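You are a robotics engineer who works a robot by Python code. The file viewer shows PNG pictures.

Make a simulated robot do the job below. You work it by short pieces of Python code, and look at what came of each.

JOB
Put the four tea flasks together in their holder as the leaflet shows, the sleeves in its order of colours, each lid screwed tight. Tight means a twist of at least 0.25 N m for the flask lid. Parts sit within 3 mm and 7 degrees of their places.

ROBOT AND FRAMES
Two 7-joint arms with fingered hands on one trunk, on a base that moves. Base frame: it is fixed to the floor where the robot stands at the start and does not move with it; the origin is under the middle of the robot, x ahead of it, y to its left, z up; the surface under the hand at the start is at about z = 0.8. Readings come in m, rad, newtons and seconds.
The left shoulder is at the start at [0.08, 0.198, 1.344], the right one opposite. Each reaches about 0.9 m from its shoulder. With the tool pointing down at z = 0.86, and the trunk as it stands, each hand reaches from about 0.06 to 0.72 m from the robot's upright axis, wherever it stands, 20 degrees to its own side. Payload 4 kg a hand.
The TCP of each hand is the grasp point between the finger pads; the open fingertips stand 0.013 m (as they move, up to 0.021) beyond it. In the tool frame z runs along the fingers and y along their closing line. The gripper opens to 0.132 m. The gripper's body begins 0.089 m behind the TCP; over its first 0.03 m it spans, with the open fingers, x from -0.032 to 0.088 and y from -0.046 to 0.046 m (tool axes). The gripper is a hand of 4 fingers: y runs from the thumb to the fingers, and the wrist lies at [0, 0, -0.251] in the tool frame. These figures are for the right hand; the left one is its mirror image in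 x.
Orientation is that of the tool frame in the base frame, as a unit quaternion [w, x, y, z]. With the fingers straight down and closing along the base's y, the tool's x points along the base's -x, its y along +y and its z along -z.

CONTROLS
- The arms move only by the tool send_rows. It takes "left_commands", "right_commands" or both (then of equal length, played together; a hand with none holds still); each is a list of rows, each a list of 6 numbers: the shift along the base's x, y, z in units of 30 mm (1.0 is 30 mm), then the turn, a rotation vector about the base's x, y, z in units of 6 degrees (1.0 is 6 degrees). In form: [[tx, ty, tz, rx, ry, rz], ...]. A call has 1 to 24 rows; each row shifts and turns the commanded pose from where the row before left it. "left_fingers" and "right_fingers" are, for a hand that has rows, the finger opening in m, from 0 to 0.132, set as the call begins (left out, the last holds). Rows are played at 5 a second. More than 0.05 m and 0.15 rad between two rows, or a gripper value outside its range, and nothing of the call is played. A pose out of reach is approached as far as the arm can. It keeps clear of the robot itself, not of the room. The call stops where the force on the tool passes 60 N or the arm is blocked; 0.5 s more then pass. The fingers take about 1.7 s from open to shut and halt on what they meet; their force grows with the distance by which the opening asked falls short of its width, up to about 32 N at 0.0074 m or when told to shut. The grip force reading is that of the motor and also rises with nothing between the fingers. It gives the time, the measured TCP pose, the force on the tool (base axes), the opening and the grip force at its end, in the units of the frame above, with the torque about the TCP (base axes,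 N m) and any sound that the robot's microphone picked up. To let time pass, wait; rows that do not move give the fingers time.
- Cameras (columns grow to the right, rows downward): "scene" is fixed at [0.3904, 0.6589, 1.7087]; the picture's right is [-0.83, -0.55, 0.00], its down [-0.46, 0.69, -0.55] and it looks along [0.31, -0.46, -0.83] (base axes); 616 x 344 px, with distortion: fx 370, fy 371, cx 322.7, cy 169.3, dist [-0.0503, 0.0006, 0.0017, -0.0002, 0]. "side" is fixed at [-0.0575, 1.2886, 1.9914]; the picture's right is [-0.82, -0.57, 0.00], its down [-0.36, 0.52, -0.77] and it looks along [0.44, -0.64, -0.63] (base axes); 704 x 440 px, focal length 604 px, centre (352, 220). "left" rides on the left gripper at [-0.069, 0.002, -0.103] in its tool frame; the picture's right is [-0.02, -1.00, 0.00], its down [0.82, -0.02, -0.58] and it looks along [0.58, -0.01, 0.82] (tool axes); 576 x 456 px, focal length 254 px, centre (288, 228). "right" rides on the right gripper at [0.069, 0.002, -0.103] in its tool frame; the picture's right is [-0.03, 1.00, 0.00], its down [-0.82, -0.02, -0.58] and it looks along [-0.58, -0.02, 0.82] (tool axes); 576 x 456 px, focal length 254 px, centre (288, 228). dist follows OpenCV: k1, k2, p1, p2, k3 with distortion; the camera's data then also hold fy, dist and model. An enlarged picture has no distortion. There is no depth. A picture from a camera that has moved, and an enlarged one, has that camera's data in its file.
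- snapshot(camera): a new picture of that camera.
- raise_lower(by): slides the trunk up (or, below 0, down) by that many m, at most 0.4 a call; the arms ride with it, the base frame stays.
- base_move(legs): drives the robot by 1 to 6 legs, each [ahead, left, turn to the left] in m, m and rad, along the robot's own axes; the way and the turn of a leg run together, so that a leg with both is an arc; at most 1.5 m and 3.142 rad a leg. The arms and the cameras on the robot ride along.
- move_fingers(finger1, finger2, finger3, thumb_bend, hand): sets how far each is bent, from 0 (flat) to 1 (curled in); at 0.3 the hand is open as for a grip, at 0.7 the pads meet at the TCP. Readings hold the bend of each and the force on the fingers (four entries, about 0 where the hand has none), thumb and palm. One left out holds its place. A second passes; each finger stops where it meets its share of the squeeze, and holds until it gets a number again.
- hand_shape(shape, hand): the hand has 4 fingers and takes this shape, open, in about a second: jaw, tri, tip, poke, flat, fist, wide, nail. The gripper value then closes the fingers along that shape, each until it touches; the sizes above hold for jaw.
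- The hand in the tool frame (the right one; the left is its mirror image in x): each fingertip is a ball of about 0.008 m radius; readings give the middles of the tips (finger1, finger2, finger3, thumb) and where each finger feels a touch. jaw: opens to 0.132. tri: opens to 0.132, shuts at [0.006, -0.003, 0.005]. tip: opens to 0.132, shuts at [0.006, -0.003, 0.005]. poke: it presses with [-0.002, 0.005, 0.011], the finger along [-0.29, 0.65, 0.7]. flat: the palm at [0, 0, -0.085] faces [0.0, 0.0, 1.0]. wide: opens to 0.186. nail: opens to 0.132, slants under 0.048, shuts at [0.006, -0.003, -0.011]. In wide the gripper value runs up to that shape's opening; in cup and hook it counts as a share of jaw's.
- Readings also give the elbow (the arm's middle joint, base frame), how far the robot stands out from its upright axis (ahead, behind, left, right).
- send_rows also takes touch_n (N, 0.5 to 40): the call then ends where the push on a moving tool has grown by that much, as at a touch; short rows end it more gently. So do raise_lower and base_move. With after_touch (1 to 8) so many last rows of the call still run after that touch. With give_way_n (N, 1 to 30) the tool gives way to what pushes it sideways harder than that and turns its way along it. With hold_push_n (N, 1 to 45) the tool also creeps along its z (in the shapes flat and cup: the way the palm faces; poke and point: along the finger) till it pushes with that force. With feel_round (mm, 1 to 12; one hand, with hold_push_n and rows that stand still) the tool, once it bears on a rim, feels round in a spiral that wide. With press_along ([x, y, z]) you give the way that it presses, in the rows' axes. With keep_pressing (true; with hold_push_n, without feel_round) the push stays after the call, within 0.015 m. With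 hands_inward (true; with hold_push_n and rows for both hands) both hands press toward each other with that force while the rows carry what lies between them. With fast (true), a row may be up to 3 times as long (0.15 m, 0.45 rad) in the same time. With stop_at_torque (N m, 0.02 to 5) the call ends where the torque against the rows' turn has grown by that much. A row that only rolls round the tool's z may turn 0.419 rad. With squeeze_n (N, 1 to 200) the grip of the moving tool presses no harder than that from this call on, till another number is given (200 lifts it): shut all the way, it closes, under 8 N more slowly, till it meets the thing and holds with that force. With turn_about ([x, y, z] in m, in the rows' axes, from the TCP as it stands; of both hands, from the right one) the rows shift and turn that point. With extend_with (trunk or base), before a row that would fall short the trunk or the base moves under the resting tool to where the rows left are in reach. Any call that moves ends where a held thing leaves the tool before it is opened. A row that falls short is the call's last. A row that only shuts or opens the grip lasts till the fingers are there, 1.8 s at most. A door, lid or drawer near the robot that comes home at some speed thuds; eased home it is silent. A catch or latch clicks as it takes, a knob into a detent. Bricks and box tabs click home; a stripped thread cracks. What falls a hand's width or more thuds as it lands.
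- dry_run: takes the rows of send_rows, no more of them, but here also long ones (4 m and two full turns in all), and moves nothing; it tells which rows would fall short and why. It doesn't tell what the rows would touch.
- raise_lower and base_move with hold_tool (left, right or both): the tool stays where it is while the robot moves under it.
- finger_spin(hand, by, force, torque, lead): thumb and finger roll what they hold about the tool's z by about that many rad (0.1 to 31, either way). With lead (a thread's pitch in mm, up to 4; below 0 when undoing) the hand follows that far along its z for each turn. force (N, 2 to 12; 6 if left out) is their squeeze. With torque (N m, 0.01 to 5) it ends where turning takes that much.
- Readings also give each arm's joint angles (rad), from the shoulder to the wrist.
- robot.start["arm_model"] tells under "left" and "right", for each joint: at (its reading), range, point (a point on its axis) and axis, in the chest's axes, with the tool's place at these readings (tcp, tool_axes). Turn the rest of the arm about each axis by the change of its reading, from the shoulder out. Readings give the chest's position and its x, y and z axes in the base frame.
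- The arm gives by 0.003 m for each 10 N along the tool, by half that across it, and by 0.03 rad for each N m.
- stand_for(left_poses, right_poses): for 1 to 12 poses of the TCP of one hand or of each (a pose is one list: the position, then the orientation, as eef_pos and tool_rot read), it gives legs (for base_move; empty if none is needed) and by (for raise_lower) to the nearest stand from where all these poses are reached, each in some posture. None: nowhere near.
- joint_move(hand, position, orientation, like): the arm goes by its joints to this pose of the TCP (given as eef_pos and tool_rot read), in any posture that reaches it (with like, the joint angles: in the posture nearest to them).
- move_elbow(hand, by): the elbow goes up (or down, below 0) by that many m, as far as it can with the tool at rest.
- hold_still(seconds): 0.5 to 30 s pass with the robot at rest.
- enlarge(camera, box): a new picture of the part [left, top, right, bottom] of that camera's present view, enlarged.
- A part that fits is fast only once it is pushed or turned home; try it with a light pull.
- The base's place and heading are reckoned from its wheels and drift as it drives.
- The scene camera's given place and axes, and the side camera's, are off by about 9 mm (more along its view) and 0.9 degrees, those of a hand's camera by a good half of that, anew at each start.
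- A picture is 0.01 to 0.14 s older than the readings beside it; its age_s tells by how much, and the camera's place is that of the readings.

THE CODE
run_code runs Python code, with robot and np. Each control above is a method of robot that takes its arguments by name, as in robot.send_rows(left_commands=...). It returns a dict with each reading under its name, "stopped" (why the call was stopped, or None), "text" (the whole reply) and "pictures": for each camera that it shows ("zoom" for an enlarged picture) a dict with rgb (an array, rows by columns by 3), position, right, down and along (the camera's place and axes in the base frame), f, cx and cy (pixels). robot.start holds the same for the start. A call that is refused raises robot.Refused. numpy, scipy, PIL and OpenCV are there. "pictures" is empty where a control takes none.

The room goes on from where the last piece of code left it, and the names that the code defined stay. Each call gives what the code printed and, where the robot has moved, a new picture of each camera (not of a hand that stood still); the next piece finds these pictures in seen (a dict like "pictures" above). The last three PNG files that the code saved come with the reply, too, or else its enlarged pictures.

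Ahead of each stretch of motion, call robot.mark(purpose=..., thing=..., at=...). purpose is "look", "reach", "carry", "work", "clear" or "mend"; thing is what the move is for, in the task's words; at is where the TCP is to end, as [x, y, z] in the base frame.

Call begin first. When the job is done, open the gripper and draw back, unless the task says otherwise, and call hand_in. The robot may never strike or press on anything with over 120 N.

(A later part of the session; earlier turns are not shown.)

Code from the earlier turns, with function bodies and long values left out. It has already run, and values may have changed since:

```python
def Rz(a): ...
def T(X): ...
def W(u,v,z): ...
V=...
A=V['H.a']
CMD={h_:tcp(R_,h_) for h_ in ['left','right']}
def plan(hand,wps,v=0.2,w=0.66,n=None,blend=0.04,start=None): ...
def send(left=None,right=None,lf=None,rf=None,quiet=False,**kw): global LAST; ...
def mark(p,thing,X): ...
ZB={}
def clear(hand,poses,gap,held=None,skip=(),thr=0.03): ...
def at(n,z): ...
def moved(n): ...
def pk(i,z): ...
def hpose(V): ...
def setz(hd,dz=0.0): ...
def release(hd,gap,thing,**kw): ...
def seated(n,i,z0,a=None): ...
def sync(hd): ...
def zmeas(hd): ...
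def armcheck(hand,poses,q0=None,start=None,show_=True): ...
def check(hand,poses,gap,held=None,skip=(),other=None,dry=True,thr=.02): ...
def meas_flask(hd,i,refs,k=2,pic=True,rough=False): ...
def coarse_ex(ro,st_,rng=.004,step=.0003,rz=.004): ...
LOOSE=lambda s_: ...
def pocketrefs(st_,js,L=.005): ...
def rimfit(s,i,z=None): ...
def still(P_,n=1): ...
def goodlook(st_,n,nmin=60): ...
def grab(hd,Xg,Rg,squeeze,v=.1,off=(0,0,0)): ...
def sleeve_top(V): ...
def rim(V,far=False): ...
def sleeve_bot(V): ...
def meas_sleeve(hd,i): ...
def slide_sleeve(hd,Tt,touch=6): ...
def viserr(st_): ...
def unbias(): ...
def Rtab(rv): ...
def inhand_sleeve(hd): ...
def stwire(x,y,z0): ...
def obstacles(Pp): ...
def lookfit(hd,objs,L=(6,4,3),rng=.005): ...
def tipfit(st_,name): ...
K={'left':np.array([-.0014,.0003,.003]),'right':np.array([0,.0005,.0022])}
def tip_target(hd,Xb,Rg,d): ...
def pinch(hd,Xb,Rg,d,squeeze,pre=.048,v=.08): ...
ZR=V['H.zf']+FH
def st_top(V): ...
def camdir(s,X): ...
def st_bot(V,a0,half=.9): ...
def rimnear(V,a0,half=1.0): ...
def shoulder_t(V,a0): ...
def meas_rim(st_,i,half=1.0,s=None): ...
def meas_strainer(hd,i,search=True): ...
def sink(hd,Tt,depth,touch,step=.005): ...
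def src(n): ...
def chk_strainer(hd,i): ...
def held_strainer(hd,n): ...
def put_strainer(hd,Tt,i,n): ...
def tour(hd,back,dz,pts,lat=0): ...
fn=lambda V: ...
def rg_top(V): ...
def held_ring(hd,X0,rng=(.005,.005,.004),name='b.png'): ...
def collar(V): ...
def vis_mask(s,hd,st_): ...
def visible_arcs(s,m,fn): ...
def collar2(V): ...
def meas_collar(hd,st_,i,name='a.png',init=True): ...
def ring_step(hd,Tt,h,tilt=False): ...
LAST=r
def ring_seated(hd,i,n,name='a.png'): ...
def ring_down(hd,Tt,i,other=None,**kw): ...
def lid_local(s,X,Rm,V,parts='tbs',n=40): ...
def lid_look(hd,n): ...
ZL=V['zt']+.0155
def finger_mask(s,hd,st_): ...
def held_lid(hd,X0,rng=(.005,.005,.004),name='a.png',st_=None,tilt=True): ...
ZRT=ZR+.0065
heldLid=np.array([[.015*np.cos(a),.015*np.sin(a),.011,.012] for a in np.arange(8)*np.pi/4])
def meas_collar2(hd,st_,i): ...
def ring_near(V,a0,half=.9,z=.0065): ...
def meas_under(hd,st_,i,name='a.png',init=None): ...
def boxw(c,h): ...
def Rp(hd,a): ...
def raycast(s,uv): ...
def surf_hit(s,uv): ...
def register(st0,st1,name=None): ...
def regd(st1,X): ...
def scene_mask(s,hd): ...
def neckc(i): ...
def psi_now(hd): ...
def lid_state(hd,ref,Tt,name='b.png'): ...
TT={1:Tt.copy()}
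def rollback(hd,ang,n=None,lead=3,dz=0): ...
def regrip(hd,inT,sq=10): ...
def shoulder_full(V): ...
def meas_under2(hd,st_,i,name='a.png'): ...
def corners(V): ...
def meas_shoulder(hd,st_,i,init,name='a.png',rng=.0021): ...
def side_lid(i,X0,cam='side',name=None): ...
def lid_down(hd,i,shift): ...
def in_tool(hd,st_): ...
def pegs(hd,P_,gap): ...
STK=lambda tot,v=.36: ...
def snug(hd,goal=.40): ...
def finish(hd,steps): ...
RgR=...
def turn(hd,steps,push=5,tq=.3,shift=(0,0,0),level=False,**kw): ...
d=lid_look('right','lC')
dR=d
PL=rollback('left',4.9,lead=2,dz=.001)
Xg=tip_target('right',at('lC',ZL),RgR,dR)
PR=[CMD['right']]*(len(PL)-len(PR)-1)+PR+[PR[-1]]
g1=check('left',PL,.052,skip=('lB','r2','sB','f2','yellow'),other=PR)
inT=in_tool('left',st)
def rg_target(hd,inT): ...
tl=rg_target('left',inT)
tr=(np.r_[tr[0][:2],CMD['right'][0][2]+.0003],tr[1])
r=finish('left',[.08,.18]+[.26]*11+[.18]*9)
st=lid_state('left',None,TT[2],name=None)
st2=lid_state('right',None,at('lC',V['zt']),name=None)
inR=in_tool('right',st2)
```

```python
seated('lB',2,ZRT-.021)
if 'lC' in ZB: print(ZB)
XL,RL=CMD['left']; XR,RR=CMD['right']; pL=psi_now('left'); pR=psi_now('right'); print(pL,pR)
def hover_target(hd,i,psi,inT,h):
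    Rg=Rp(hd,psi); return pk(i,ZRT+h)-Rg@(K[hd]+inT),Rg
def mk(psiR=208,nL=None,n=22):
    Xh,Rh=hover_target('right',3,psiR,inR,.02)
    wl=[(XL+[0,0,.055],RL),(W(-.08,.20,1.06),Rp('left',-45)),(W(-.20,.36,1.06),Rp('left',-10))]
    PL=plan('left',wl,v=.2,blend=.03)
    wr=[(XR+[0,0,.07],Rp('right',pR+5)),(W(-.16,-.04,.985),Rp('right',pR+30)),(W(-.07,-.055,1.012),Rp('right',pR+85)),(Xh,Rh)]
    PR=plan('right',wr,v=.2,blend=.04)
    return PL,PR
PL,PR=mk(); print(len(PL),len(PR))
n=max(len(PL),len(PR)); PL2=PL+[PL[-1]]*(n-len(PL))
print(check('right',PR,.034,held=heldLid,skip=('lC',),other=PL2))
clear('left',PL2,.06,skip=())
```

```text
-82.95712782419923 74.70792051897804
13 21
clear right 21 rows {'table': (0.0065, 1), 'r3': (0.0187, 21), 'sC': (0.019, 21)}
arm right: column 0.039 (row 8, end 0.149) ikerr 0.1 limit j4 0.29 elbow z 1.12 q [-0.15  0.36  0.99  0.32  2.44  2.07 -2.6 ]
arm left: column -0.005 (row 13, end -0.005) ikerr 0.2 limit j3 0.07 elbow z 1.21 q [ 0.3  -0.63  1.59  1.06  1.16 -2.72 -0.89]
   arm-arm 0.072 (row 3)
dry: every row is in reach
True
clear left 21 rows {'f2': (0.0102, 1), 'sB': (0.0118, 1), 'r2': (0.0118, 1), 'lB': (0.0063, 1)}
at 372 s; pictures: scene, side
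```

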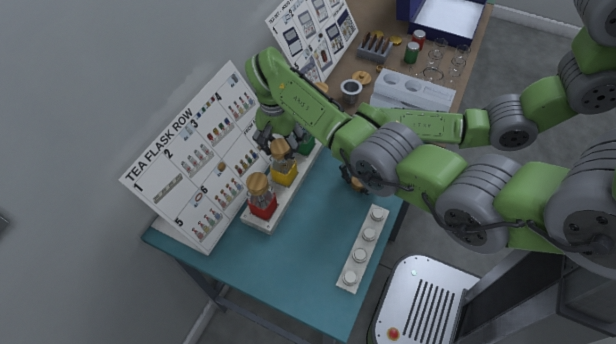

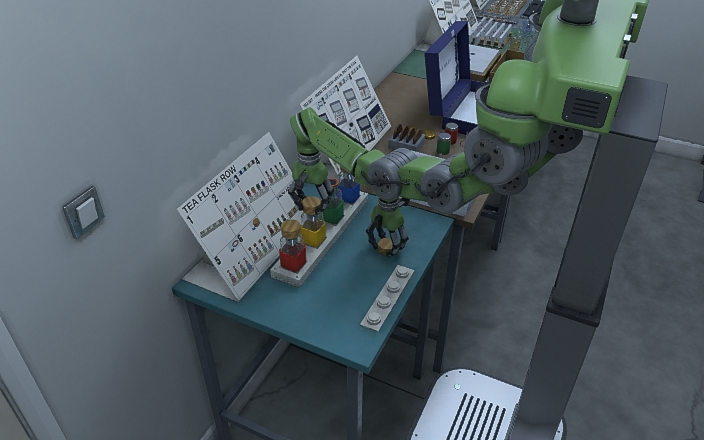

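```python
for (u,v,z,ps) in [(-.17,.30,1.04,-83),(-.15,.26,1.04,-83),(-.17,.22,1.04,-83),(-.15,.30,1.04,-110),(-.17,.26,1.02,-110),(-.13,.32,1.05,-83),(-.2,.2,1.03,-100)]:
    wl=[(XL+[0,0,.06],RL),(W(u,v,z),Rp('left',ps))]
    P_=plan('left',wl,v=.2,blend=.03); print((u,v,z,ps),len(P_),end=' '); armcheck('left',P_)
```

```text
(-0.17, 0.3, 1.04, -83) 11 arm left: column 0.019 (row 11, end 0.019) ikerr 0.1 limit j6 0.01 elbow z 1.18 q [ 0.12 -0.44  1.3   1.2   1.29 -2.85 -1.86]
(-0.15, 0.26, 1.04, -83) 9 arm left: column 0.031 (row 9, end 0.031) ikerr 0.1 limit j6 0.05 elbow z 1.18 q [ 0.01 -0.36  1.27  1.14  1.25 -2.82 -1.78]
(-0.17, 0.22, 1.04, -83) 9 arm left: column 0.022 (row 9, end 0.022) ikerr 0.1 limit j6 0.05 elbow z 1.18 q [-0.1  -0.46  1.33  1.18  1.25 -2.81 -1.67]
(-0.15, 0.3, 1.04, -110) 10 arm left: column 0.036 (row 10, end 0.036) ikerr 0.1 limit j6 0.00 elbow z 1.18 q [ 0.11 -0.33  1.23  1.16  1.3  -2.86 -2.31]
(-0.17, 0.26, 1.02, -110) 10 arm left: column 0.026 (row 10, end 0.026) ikerr 0.1 limit j6 0.01 elbow z 1.16 q [ 0.01 -0.39  1.14  1.31  1.29 -2.85 -2.22]
(-0.13, 0.32, 1.05, -83) 10 arm left: column 0.051 (row 10, end 0.051) ikerr 0.1 limit j6 0.02 elbow z 1.19 q [ 0.16 -0.23  1.24  1.06  1.28 -2.84 -1.9 ]
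(-0.2, 0.2, 1.03, -100) 9 arm left: column 0.034 (row 9, end 0.034) ikerr 0.1 limit j6 0.02 elbow z 1.17 q [-0.17 -0.56  1.29  1.32  1.28 -2.84 -1.88]
at 372 s; pictures: none, as the robot has not moved
```

```python
for (u,v,z,ps) in [(-.11,.26,1.05,-83),(-.11,.27,1.06,-60),(-.10,.28,1.07,-70),(-.12,.25,1.07,-50)]:
    wl=[(XL+[0,0,.065],RL),(W(u,v,z),Rp('left',ps))]
    P_=plan('left',wl,v=.17,blend=.03); print((u,v,z,ps),len(P_),end=' '); armcheck('left',P_); clear('left',P_,.06)
```

```text
(-0.11, 0.26, 1.05, -83) 10 arm left: column 0.062 (row 10, end 0.062) ikerr 0.1 limit j6 0.07 elbow z 1.20 q [ 0.01 -0.17  1.21  1.    1.23 -2.79 -1.8 ]
clear left 10 rows {'f2': (0.01, 1), 'sB': (0.0118, 1), 'r2': (0.0118, 1), 'lB': (0.006, 1)}
(-0.11, 0.27, 1.06, -60) 11 arm left: column 0.057 (row 11, end 0.057) ikerr 0.2 limit j6 0.10 elbow z 1.21 q [ 0.03 -0.19  1.31  0.92  1.2  -2.76 -1.45]
clear left 11 rows {'f2': (0.0099, 1), 'sB': (0.0118, 1), 'r2': (0.0118, 1), 'lB': (0.0059, 1)}
(-0.1, 0.28, 1.07, -70) 11 arm left: column 0.068 (row 11, end 0.068) ikerr 0.2 limit j6 0.06 elbow z 1.21 q [ 0.05 -0.13  1.29  0.89  1.24 -2.8  -1.61]
clear left 11 rows {'f2': (0.0099, 1), 'sB': (0.0118, 1), 'r2': (0.0118, 1), 'lB': (0.0059, 1)}
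(-0.12, 0.25, 1.07, -50) 11 arm left: column 0.046 (row 11, end 0.046) ikerr 0.1 limit j6 0.10 elbow z 1.21 q [-0.02 -0.27  1.42  0.88  1.2  -2.76 -1.23]
clear left 11 rows {'f2': (0.0099, 1), 'sB': (0.0118, 1), 'r2': (0.0118, 1), 'lB': (0.0059, 1)}
at 372 s; pictures: none, as the robot has not moved
```

```python
release('left',.06,'lid')
sync('left'); XL,RL=CMD['left']
Xh,Rh=hover_target('right',3,205,inR,.02)
PL=plan('left',[(XL+[0,0,.065],RL),(W(-.12,.26,1.055),Rp('left',-70))],v=.15,blend=.03)
wr=[(XR+[0,0,.07],Rp('right',pR+5)),(W(-.16,-.04,.985),Rp('right',pR+30)),(W(-.07,-.055,1.012),Rp('right',pR+85)),(Xh,Rh)]
PR=plan('right',wr,v=.2,blend=.04); PL2=PL+[PL[-1]]*(len(PR)-len(PL))
g=check('right',PR,.034,held=heldLid,skip=('lC',),other=PL2); clear('left',PL2,.06)
assert g
mark('carry','lid',Xh); moved('lC')
r=send(left=PL2,right=PR,squeeze_n=10)
assert not r['stopped']
hd='right'; V['lC.x'],V['lC.y']=W(-.5,-.8,0)[:2]
st=lid_state(hd,None,pk(3,ZR),name=None); Tr,s1,s2,m=meas_under2(hd,st,3); Tn=meas_shoulder(hd,st,3,Tr)
```

```text
>> right_touch: [[0.0159, 0.0211, 0.0052], [-0.0145, 0.0212, 0.0047], [-0.0159, -0.0191, 0.0045], [0.0158, -0.019, 0.0052]]
clear right 20 rows {'table': (0.0068, 1), 'sC': (0.019, 20), 'r3': (0.0187, 20)}
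arm right: column 0.040 (row 7, end 0.149) ikerr 0.2 limit j4 0.30 elbow z 1.12 q [-0.15  0.36  0.99  0.33  2.44  2.07 -2.55]
arm left: column 0.050 (row 12, end 0.050) ikerr 0.2 limit j6 0.08 elbow z 1.20 q [ 0.01 -0.24  1.3   0.98  1.22 -2.78 -1.58]
   arm-arm 0.065 (row 3)
dry: every row is in reach
clear left 20 rows {'f2': (0.0082, 1), 'sB': (0.0102, 1), 'r2': (0.0102, 1), 'lB': (0.0042, 1)}
left t=378.5 T=[-0.1208  0.26    1.0524] err(mm,table)=[-0.8  0.  -2.6] rot(mrad)=[-5.  4.  0.] F=[ 0.7 -0.2  0. ] M=[-0.03  0.01  0.04] gap=0.0598 grip=0.0 ff=[0.0, 0.1, 0.1, 0.0, 0.0, 0.0] q=[ 0.01 -0.26  1.3   0.98  1.18 -2.73 -1.63] chestz=1.4223 stopped=None
right t=378.5 T=[ 0.0008 -0.0534  1.001 ] err(mm,table)=[ 0.   1.8 -0.5] rot(mrad)=[ 3.  5. -1.] F=[-0.3 -0.4  0.3] M=[-0.01 -0.05  0.  ] gap=0.0327 grip=9.6 ff=[9.1, 9.1, 8.9, 0.0, 9.0, 0.0] q=[-0.15  0.35  0.96  0.37  2.44  2.08 -2.56] chestz=1.4223 stopped=None
   >> right_touch: [[0.0163, 0.0215, 0.0046], [-0.0148, 0.0216, 0.0048], [-0.0158, -0.0193, 0.0047], [0.0159, -0.0198, 0.0048]]
lid 89 0.14 bottom in tool (mm, less K) [-1.31  0.98 19.03] tilt [-0.001  0.001] sd [ 0.2  0.2  0.2 17.6 16.3]
lid vs ring (readings) [-0.43  3.4  20.95]
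ring: n 197 res mm 0.045 vs nominal [-1.9 -1.8  0. ] lid vs ring [ 1.48  5.19 20.95]
shoulder 32 0.47 vs nominal [-0.9 -0.9 -0.2] turn 0.0 sd [0.14 0.18 0.61] | lid vs neck [ 0.52  4.34 21.11]
at 379 s; pictures: scene, right, left, side, a.png
```

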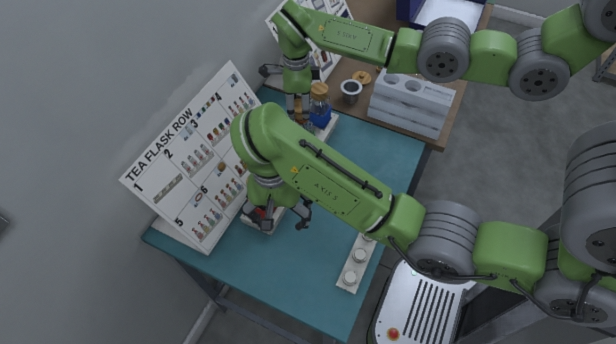

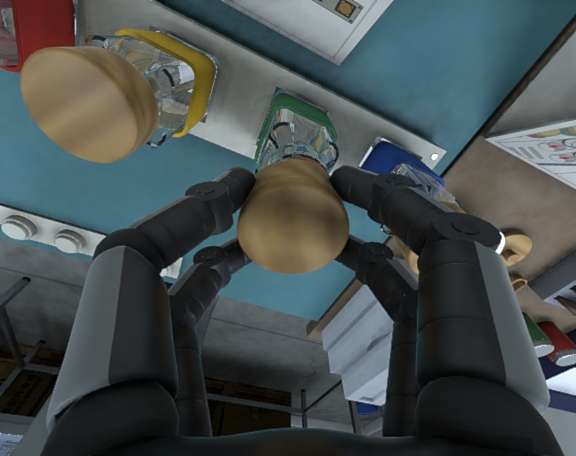

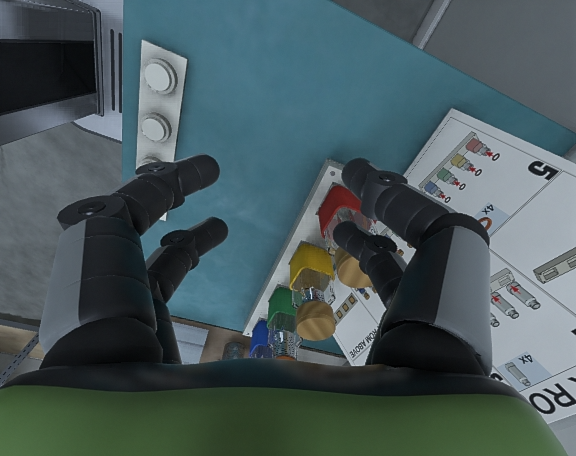

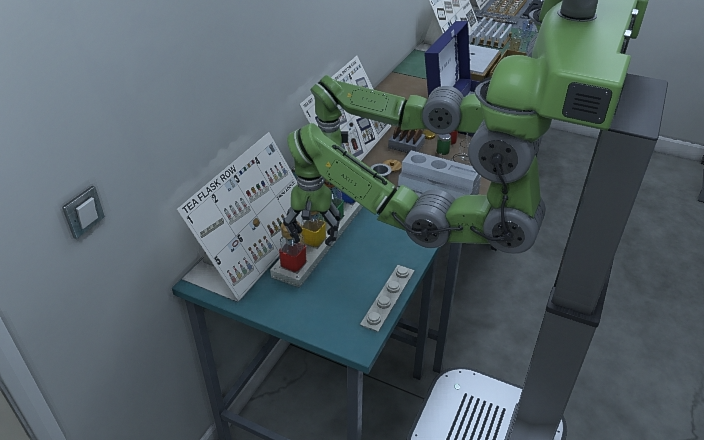

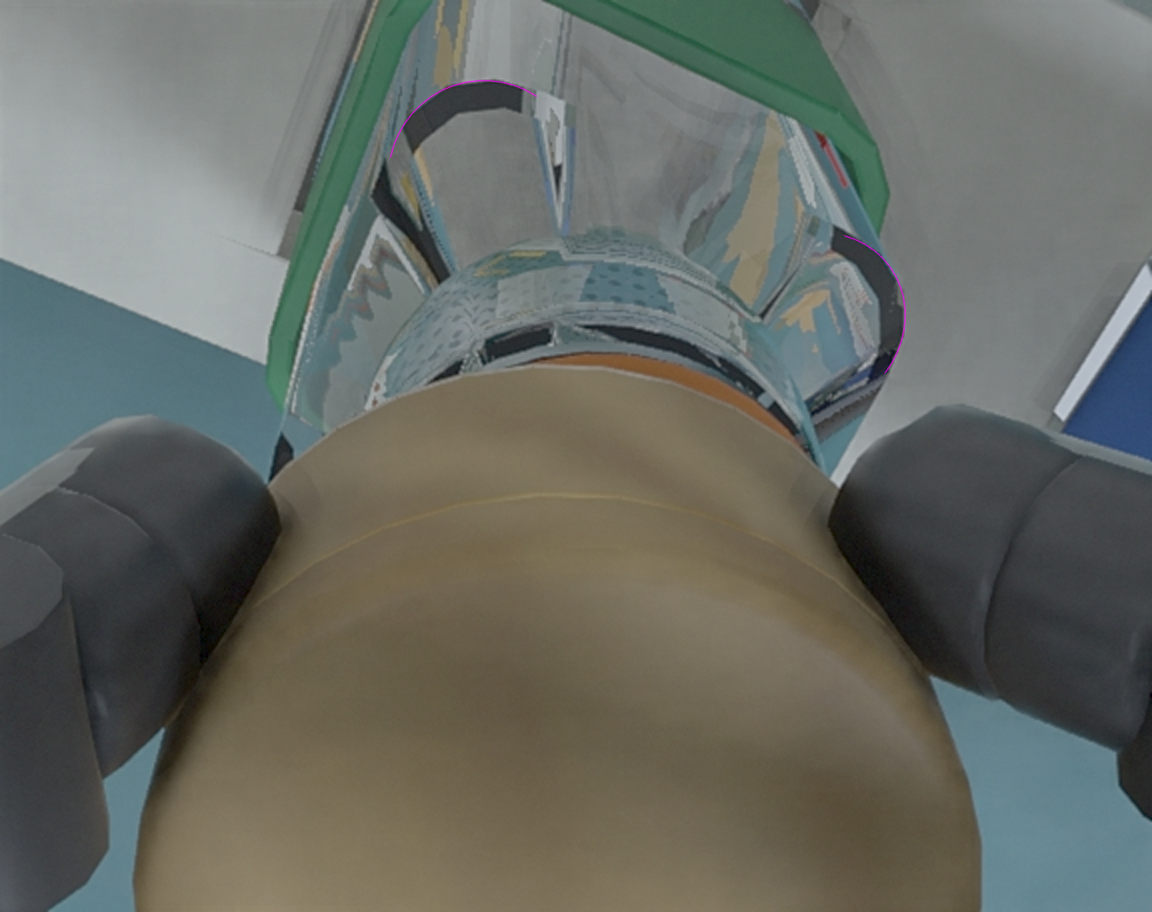

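```python
TT[3]=.5*Tr+.5*Tn; off_rn=Rz(-A)@(Tr-Tn); X=hpose(V)[0]; dX=TT[3]+[0,0,.0065+.004]-X
Xc,Rc=CMD[hd]; P_=plan(hd,[(Xc+dX,Rc)],n=4)
mark('carry','lid',P_[-1][0]); r=send(right=still(P_,1),squeeze_n=10)
st=lid_state(hd,None,TT[3],name=None); Tn2=meas_shoulder(hd,st,3,Tn,rng=.0036)
print('ring-neck',np.round(off_rn*1000,2))
```

```text
right t=380.5 T=[-0.0007 -0.0606  0.9845] err(mm,table)=[-0.5 -0.6 -0. ] rot(mrad)=[ 4.  3. -1.] F=[-0.2 -1.1 -0.3] M=[-0.01  0.    0.02] gap=0.0328 grip=10.2 ff=[8.9, 10.0, 9.5, 0.0, 9.1, 0.0] q=[-0.14  0.34  0.93  0.39  2.46  2.04 -2.54] chestz=1.4223 stopped=None
   >> right_touch: [[0.0166, 0.02, 0.0049], [-0.0157, 0.0197, 0.0046], [-0.0158, -0.0196, 0.0058], [0.0165, -0.0187, 0.0055]]
lid 89 0.15 bottom in tool (mm, less K) [-1.56  0.83 19.23] tilt [-0.     0.002] sd [ 0.2  0.2  0.2 17.6 16.5]
lid vs ring (readings) [ 0.16 -1.37  3.47]
shoulder 31 0.61 vs nominal [-0.3 -1.4 -0.5] turn -0.1 sd [0.16 0.18 0.62] | lid vs neck [-1.   -1.37  3.84]
ring-neck [-0.96 -0.85  0.16]
at 380 s; pictures: scene, right, side, a.png
```

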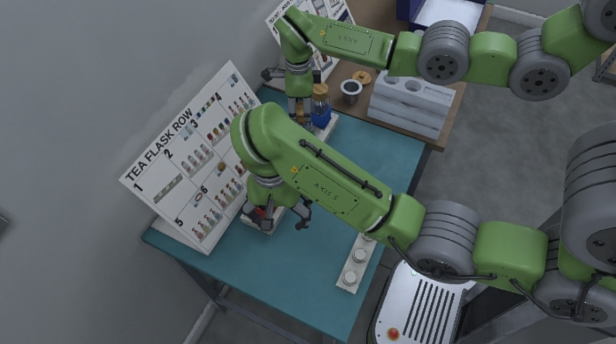

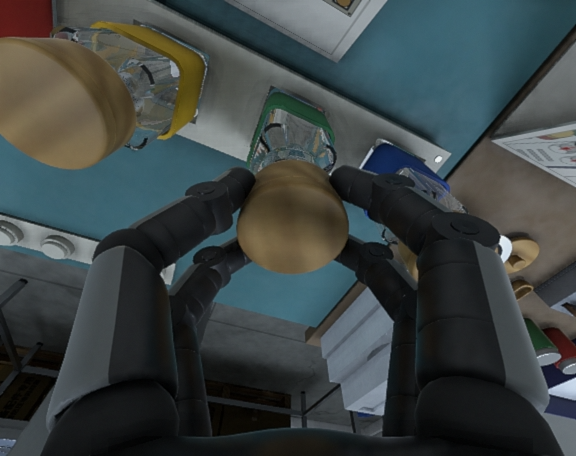

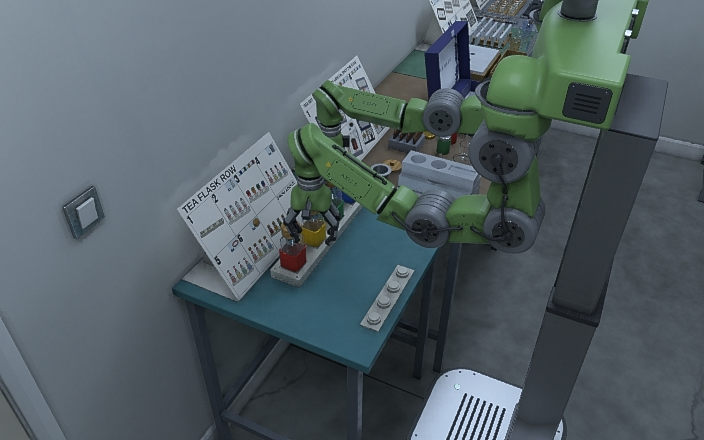

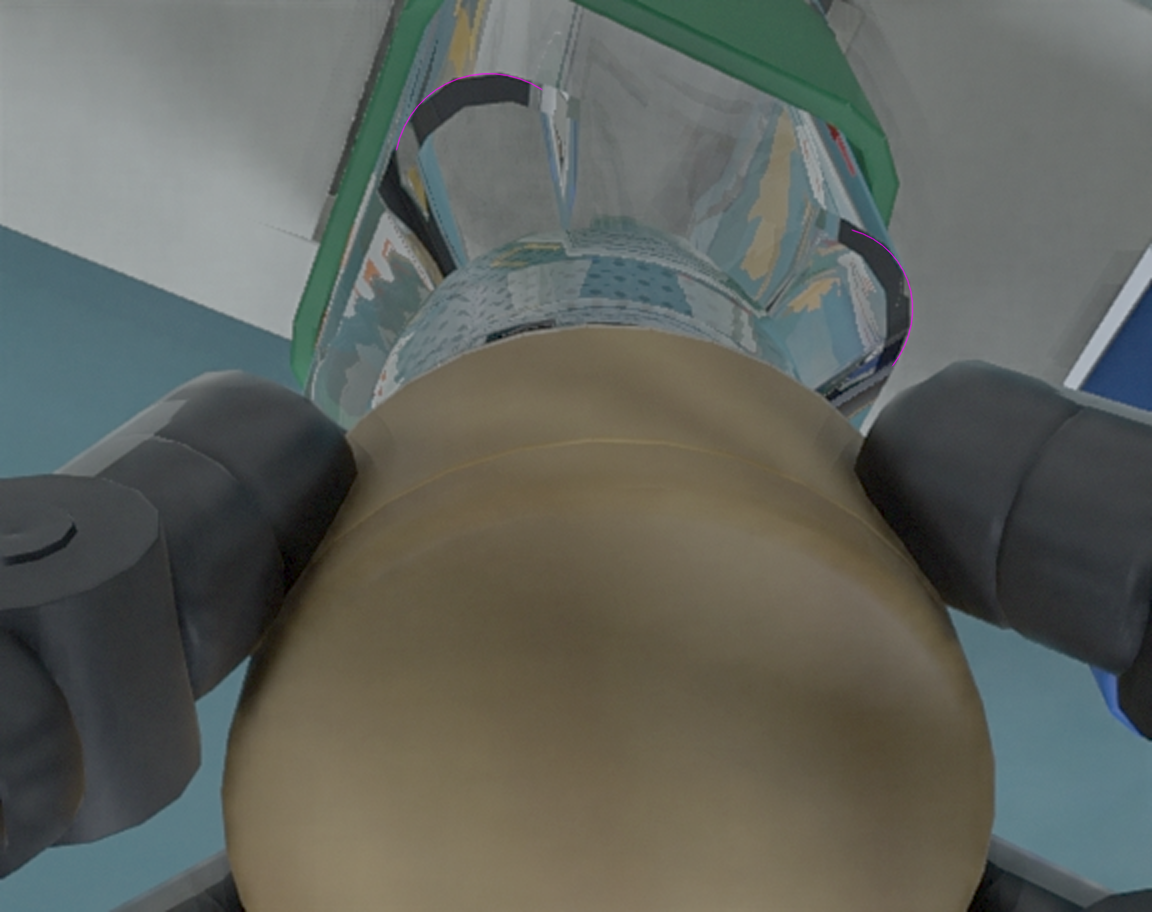

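```python
dep=lid_down(hd,3,(.6,1.05,0))
```

```text
right t=381.9 T=[ 0.0016 -0.0592  0.9801] err(mm,table)=[ 1.2 -0.3 20.1] rot(mrad)=[ 3.  5. -1.] F=[-0.6  0.1 -0.6] M=[-0.02 -0.01  0.  ] gap=0.0329 grip=10.4 ff=[9.1, 10.4, 9.9, 0.0, 9.0, 0.0] q=[-0.14  0.35  0.91  0.39  2.47  2.02 -2.53] chestz=1.4219 stopped=stopped in row 4 (right hand): the force on the tool changed by as much as was asked; the commanded pose now lies on the row's line, as far along as the tool got
   >> right_touch: [[0.0164, 0.0213, 0.0047], [-0.015, 0.0206, 0.0042], [-0.0157, -0.0189, 0.0054], [0.0164, -0.0198, 0.0051]] | stopped in row 4 (right hand): the force on the tool changed by as much as was asked; the commanded pose now lies on the row's line, as far along as the tool got
lid bottom below ring top (mm) 1.2
lid 89 0.14 bottom in tool (mm, less K) [-1.69  0.73 19.14] tilt [-0.006  0.   ] sd [ 0.2  0.2  0.2 17.7 16.3]
lid vs ring (readings) [ 0.26  0.34 -2.1 ]
shoulder 27 0.51 vs nominal [-0.6 -0.6 -0.2] turn 0.1 sd [0.17 0.18 0.72] | lid vs neck [-0.54 -0.41 -1.95]
at 382 s; pictures: scene, right, side, a.png
```

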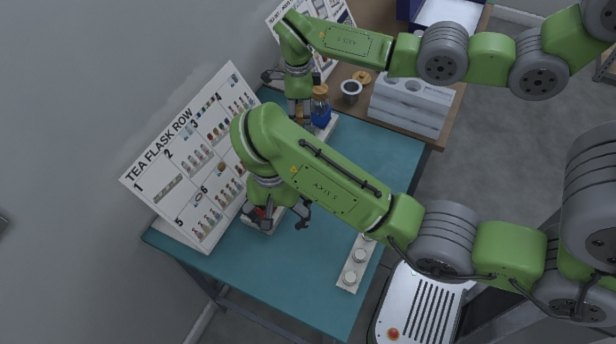

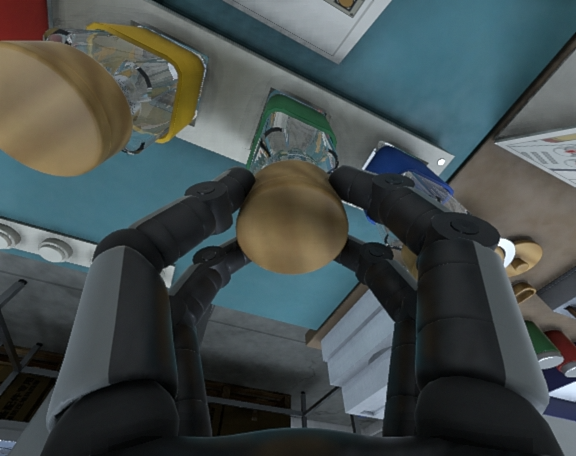

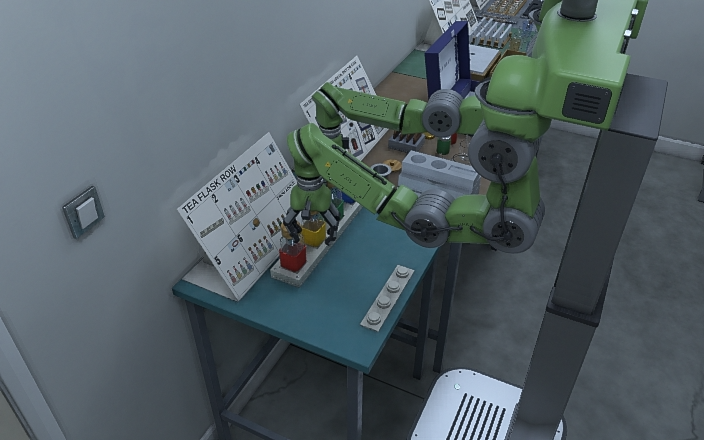

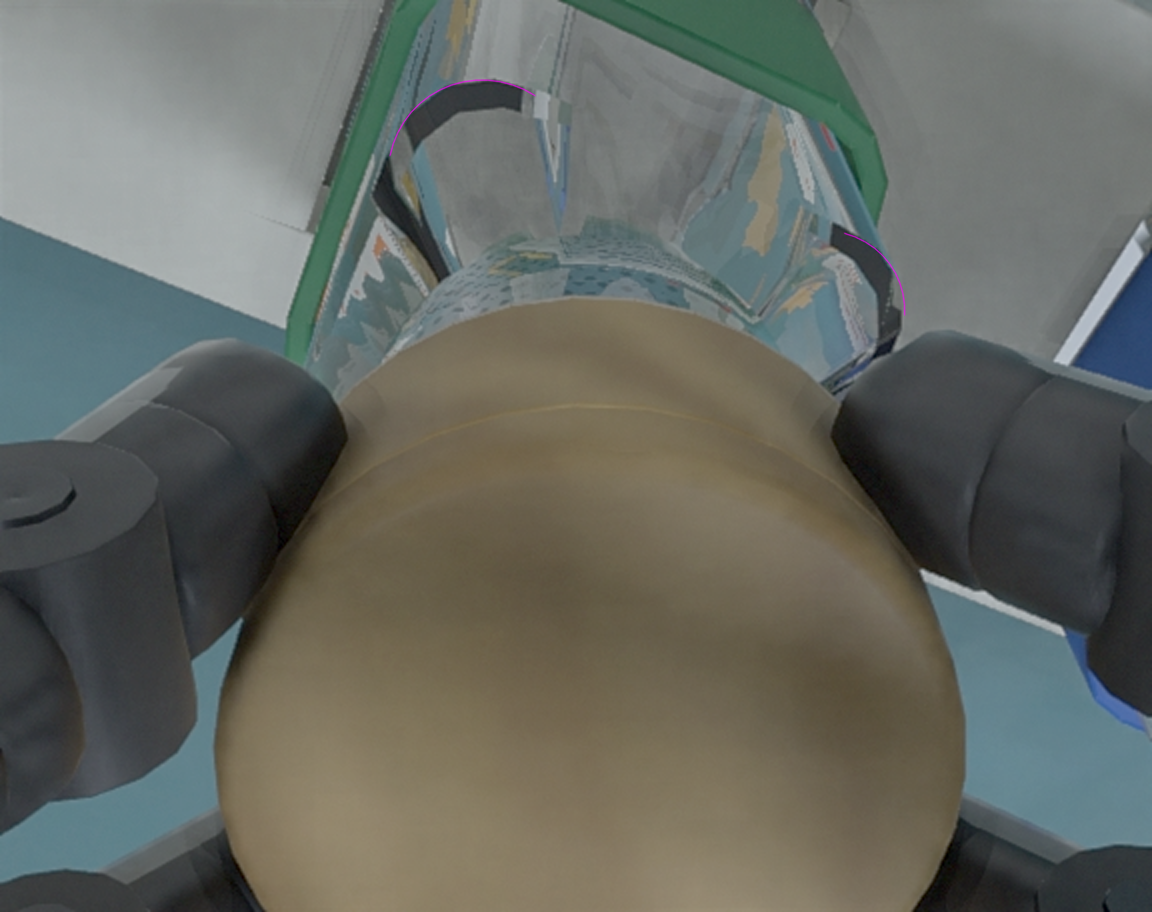

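```python
Xc,Rc=CMD[hd]; z0=zmeas(hd); e=z0-Xc[2]; h0=V['h.z']-V['t.z']-.0065
P_=[(Xc-[0,0,z],Rc) for z in (.002,.005,.008,.011,.014,.017)]
mark('carry','lid',Xc-[0,0,.0095]); r=send(right=P_,touch_n=4,squeeze_n=10)
if r['stopped']: setz(hd,-e)
print('depth',round(((z0-zmeas(hd))-h0)*1000,1))
st=lid_state(hd,None,TT[3],name=None); meas_shoulder(hd,st,3,np.r_[hpose(V)[0][:2],ZR])
```

```text
right t=383.6 T=[ 0.0018 -0.0589  0.9704] err(mm,table)=[1.4 0.  7.9] rot(mrad)=[ 4.  1. -1.] F=[0.7 0.8 1.3] M=[ 0.04 -0.11 -0.02] gap=0.0329 grip=10.4 ff=[9.9, 9.7, 10.3, 0.1, 9.5, 0.0] q=[-0.14  0.35  0.88  0.4   2.49  1.99 -2.51] chestz=1.4219 stopped=stopped in row 6 (right hand): the force on the tool changed by as much as was asked; the commanded pose now lies on the row's line, as far along as the tool got
   >> right_touch: [[0.0164, 0.0212, 0.0051], [-0.0148, 0.0202, 0.004], [-0.0165, -0.0188, 0.0036], [0.0164, -0.0185, 0.0049]] | stopped in row 6 (right hand): the force on the tool changed by as much as was asked; the commanded pose now lies on the row's line, as far along as the tool got
depth 11.4
lid 89 0.2 bottom in tool (mm, less K) [-1.49  0.88 19.04] tilt [ 0.004 -0.008] sd [ 0.2  0.2  0.2 17.7 16.4]
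lid vs ring (readings) [  1.12  -0.37 -11.12]
shoulder 22 0.31 vs nominal [-0.8 -1.9 -0. ] turn 0.5 sd [0.22 0.17 0.78] | lid vs neck [  0.46   0.14 -11.16]
at 384 s; pictures: scene, right, side, a.png
```

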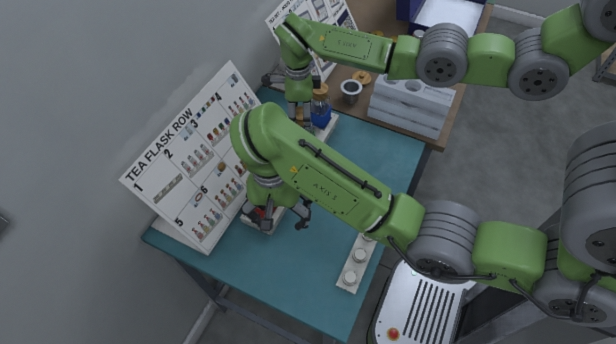

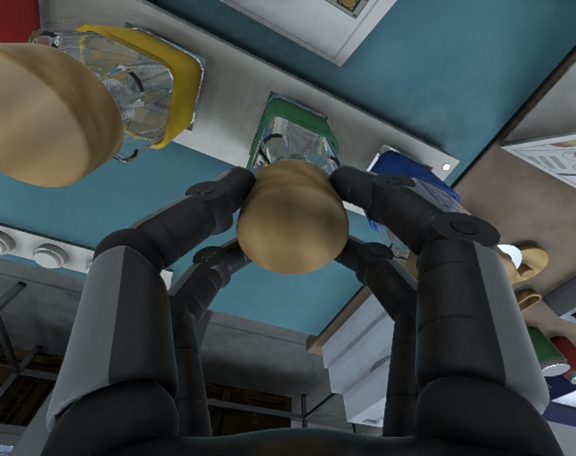

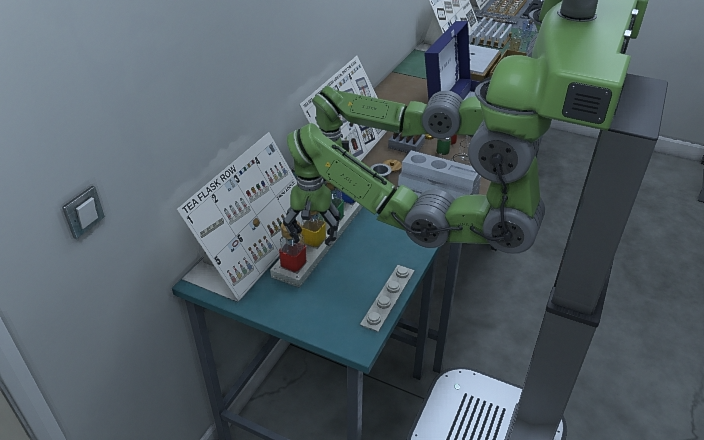

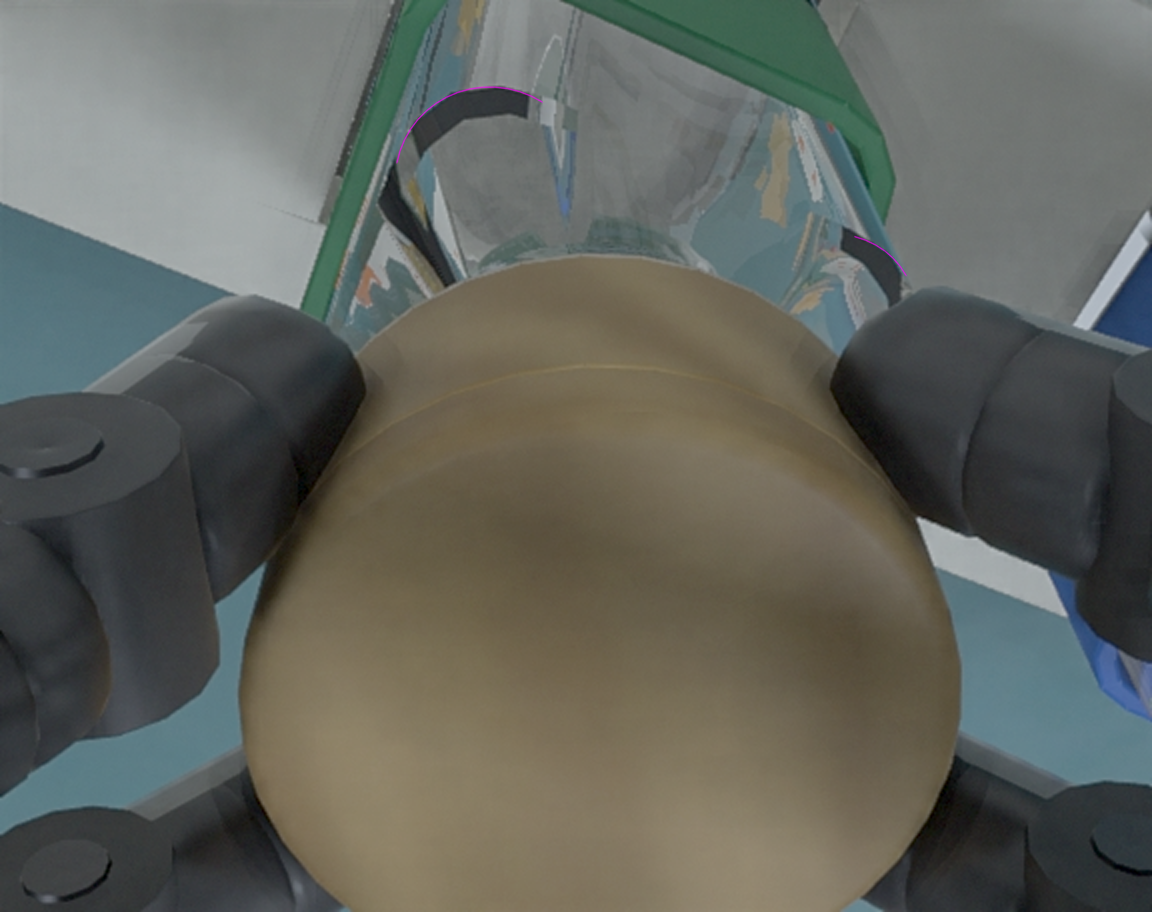

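```python
print([l for l in LAST['text'].split('\n') if 'allow' in l])
Xc,Rc=CMD[hd]; P_=[(Xc-[0,0,.008],Rz(-a)@Rc) for a in np.cumsum(STK(5.2))]
g=check(hd,P_,.052,skip=('lC','r3','sC','f3','green')); assert g
mark('work','lid',Xc-[0,0,.0025])
r=turn(hd,STK(5.2),push=4,tq=.22,shift=(-.5,.3,0))
print(psi_now(hd))
```

```text
["right joints allow a turn about the tool's z of: [5.585, -0.524]"]
clear right 17 rows {}
arm right: column 0.150 (row 1, end 0.172) ikerr 0.1 limit j5 0.36 elbow z 1.19 q [-0.15  0.52  0.29  0.96  2.35  2.22  2.55]
   arm-arm 0.215 (row 15)
dry: every row is in reach
right t=387.4 T=[ 0.0008 -0.0593  0.9668] err(mm,table)=[ 0.9 -0.7 -3.3] rot(mrad)=[-1.  2. -3.] F=[ 0.6 -0.7  3.1] M=[0.05 0.01 0.09] gap=0.0337 grip=10.1 ff=[10.7, 10.8, 9.9, 0.0, 10.7, 0.1] q=[-0.14  0.53  0.27  1.01  2.33  2.26  2.53] chestz=1.4219 stopped=None
   >> right_touch: [[0.0158, 0.0212, 0.0048], [-0.0167, 0.0209, 0.0043], [-0.0166, -0.0189, 0.0039], [0.0167, -0.0193, 0.0046]]
turned 298.1 deg, sank 2.9 mm, torque z 0.09 q7 2.529
-93.13047789681563
at 387 s; pictures: scene, right, side
```

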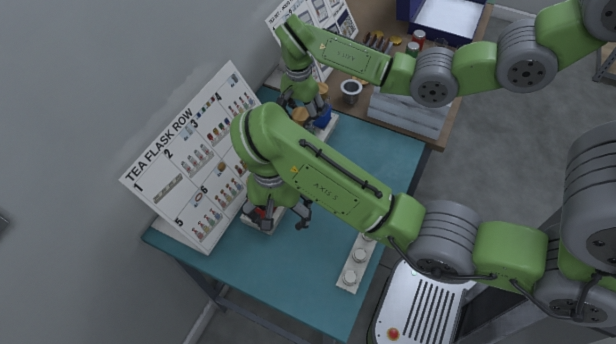

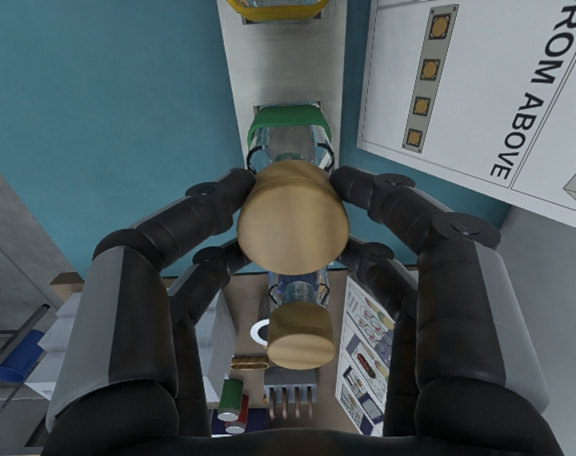

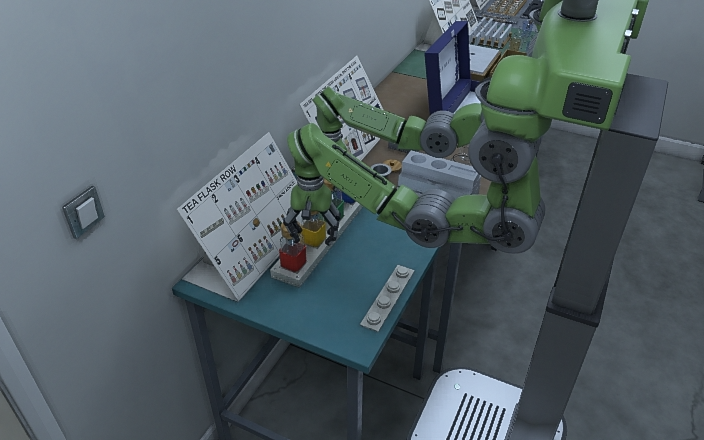

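```python
setz(hd)
P_=rollback(hd,5.2,lead=2,dz=.0015)
assert check(hd,P_,.052,skip=('lC','r3','sC','f3','green'))
mark('work','lid',P_[-1][0])
r=send(right=P_,rf=.052,fast=True); assert not r['stopped']
st=lid_state(hd,None,TT[3],name='b.png'); inT=in_tool(hd,st); print(np.round(inT*1000,1),psi_now(hd))
meas_shoulder(hd,st,3,np.r_[hpose(V)[0][:2],ZR],name=None)
```

```text
clear right 16 rows {}
arm right: column 0.150 (row 16, end 0.150) ikerr 0.1 limit j5 0.39 elbow z 1.19 q [-0.15  0.37  0.82  0.45  2.47  2.01 -2.52]
   arm-arm 0.214 (row 4)
dry: every row is in reach
right t=391.9 T=[ 0.0009 -0.0603  0.966 ] err(mm,table)=[ 1.  -1.7 -3. ] rot(mrad)=[-5.  5. -3.] F=[ 0.3 -0.3  0.5] M=[-0.01  0.02  0.01] gap=0.0512 grip=0.0 ff=[0.1, 0.0, 0.0, 0.0, 0.0, 0.1] q=[-0.15  0.36  0.8   0.47  2.47  2.01 -2.52] chestz=1.4262 stopped=None
lid 101 0.16 bottom in tool (mm, less K) [-0.33  0.91 18.54] tilt [-0.001 -0.003] sd [ 0.2  0.1  0.2 15.6 15.3]
lid vs ring (readings) [  0.03  -0.69 -13.52]
[-0.3  0.9 18.5] -155.14809718957906
shoulder 32 0.37 vs nominal [-1.9 -2.3 -0.2] turn -0.5 sd [0.14 0.18 0.55] | lid vs neck [  0.54   0.21 -13.37]
at 392 s; pictures: scene, right, side, b.png
```

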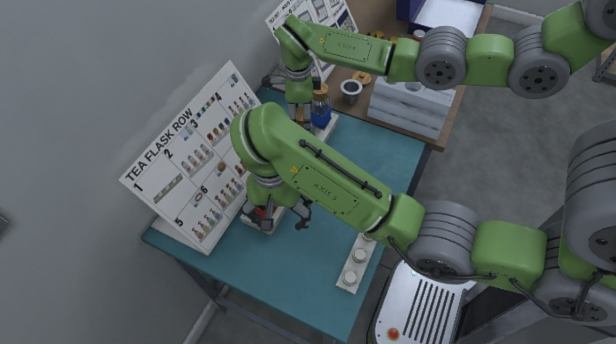

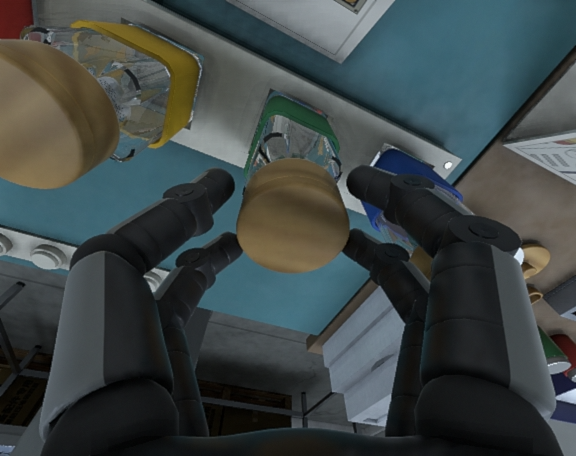

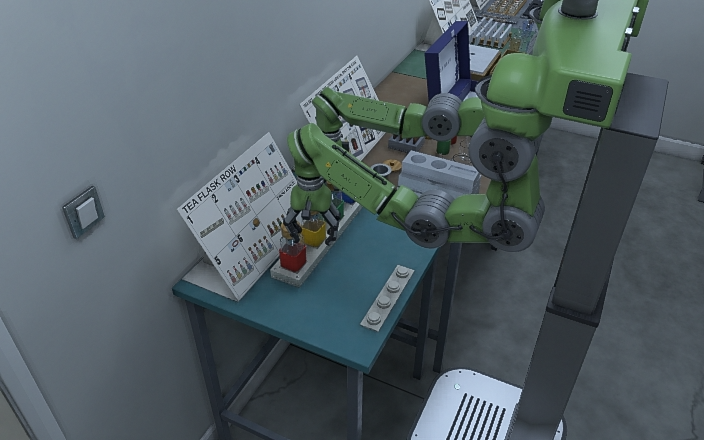

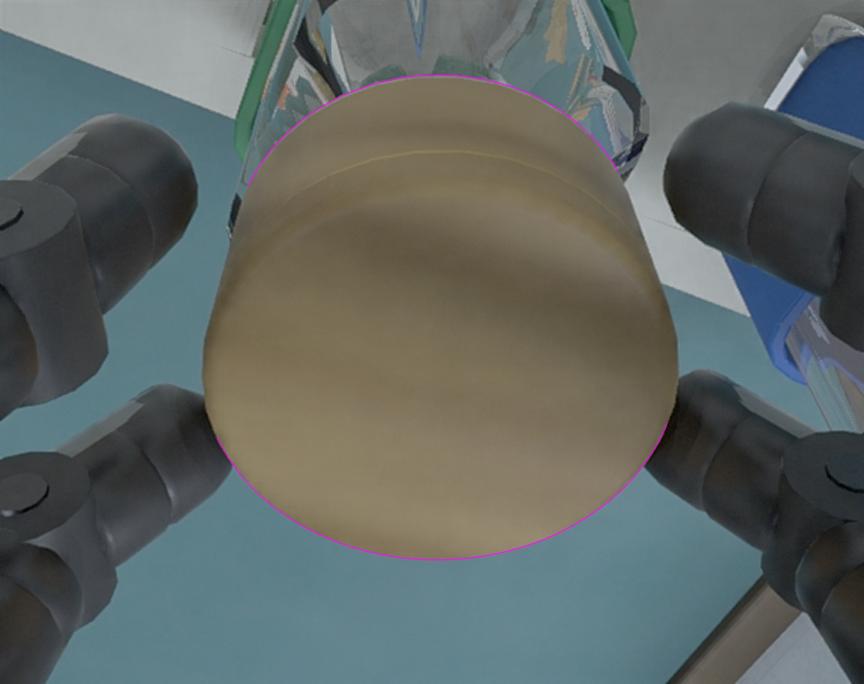

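```python
def cycle(inT,back=5.2):
    global st
    mark('work','lid',CMD[hd][0]-[0,0,.003])
    r=regrip(hd,inT); assert r[hd+'_grip_force']>5
    r=turn(hd,STK(5.2),push=4,tq=.22); assert not r['stopped']
    setz(hd); P_=rollback(hd,back,lead=2,dz=.002)
    assert check(hd,P_,.052,skip=('lC','r3','sC','f3','green'))
    mark('work','lid',P_[-1][0])
    r=send(**{hd:P_},rf=.052,fast=True); assert not r['stopped']
    st=lid_state(hd,None,TT[3],name=None); inT=in_tool(hd,st); print(np.round(inT*1000,1),psi_now(hd))
    meas_shoulder(hd,st,3,np.r_[hpose(V)[0][:2],ZR],name='a.png'); return inT
inT=cycle(inT)
```

```text
right t=393.2 T=[ 0.0011 -0.0585  0.9676] err(mm,table)=[ 0.4  0.2 -2.8] rot(mrad)=[-3.  6. -5.] F=[-1.3  0.7  0.7] M=[ 0.06 -0.01  0.01] gap=0.0335 grip=7.0 ff=[6.0, 5.9, 5.8, 0.0, 6.1, 0.1] q=[-0.15  0.37  0.8   0.47  2.47  2.01 -2.52] chestz=1.4262 stopped=None
   >> right_touch: [[0.0158, 0.0206, 0.0054], [-0.0153, 0.0214, 0.0046], [-0.0155, -0.0183, 0.005], [0.016, -0.0187, 0.0048]]
right t=397.1 T=[ 0.001  -0.0588  0.9634] err(mm,table)=[ 0.3 -0.1 -7. ] rot(mrad)=[-1.  4. -6.] F=[ 0.3 -1.2  2.7] M=[ 0.04 -0.04  0.04] gap=0.0338 grip=10.1 ff=[10.1, 10.1, 10.4, 0.1, 10.4, 0.0] q=[-0.15  0.55  0.22  1.02  2.33  2.24  2.55] chestz=1.4262 stopped=None
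   >> right_touch: [[0.0164, 0.0202, 0.0046], [-0.0158, 0.0211, 0.0044], [-0.0159, -0.0194, 0.0043], [0.0157, -0.0189, 0.0052]]
turned 298.0 deg, sank 4.3 mm, torque z 0.04 q7 2.548
clear right 16 rows {}
arm right: column 0.152 (row 16, end 0.152) ikerr 0.1 limit j5 0.39 elbow z 1.19 q [-0.15  0.38  0.75  0.52  2.47  2.02 -2.53]
   arm-arm 0.216 (row 4)
dry: every row is in reach
right t=401.5 T=[-0.0011 -0.0595  0.9659] err(mm,table)=[-1.8 -0.8  0.3] rot(mrad)=[-5.  5.  1.] F=[0.5 0.4 0. ] M=[-0.04 -0.01  0.01] gap=0.0526 grip=0.1 ff=[0.0, 0.0, 0.0, 0.0, 0.0, 0.0] q=[-0.15  0.37  0.75  0.54  2.45  2.04 -2.54] chestz=1.4262 stopped=None
lid 101 0.18 bottom in tool (mm, less K) [-0.08  0.51 20.36] tilt [0.001 0.001] sd [ 0.2  0.1  0.2 15.7 15.9]
lid vs ring (readings) [  0.16  -0.06 -16.13]
[-0.1  0.5 20.4] -154.92862826565116
shoulder 32 0.39 vs nominal [-1.8 -1.7 -0.2] turn -1.0 sd [0.14 0.18 0.55] | lid vs neck [  0.51   0.25 -15.97]
at 402 s; pictures: scene, side, a.png
```

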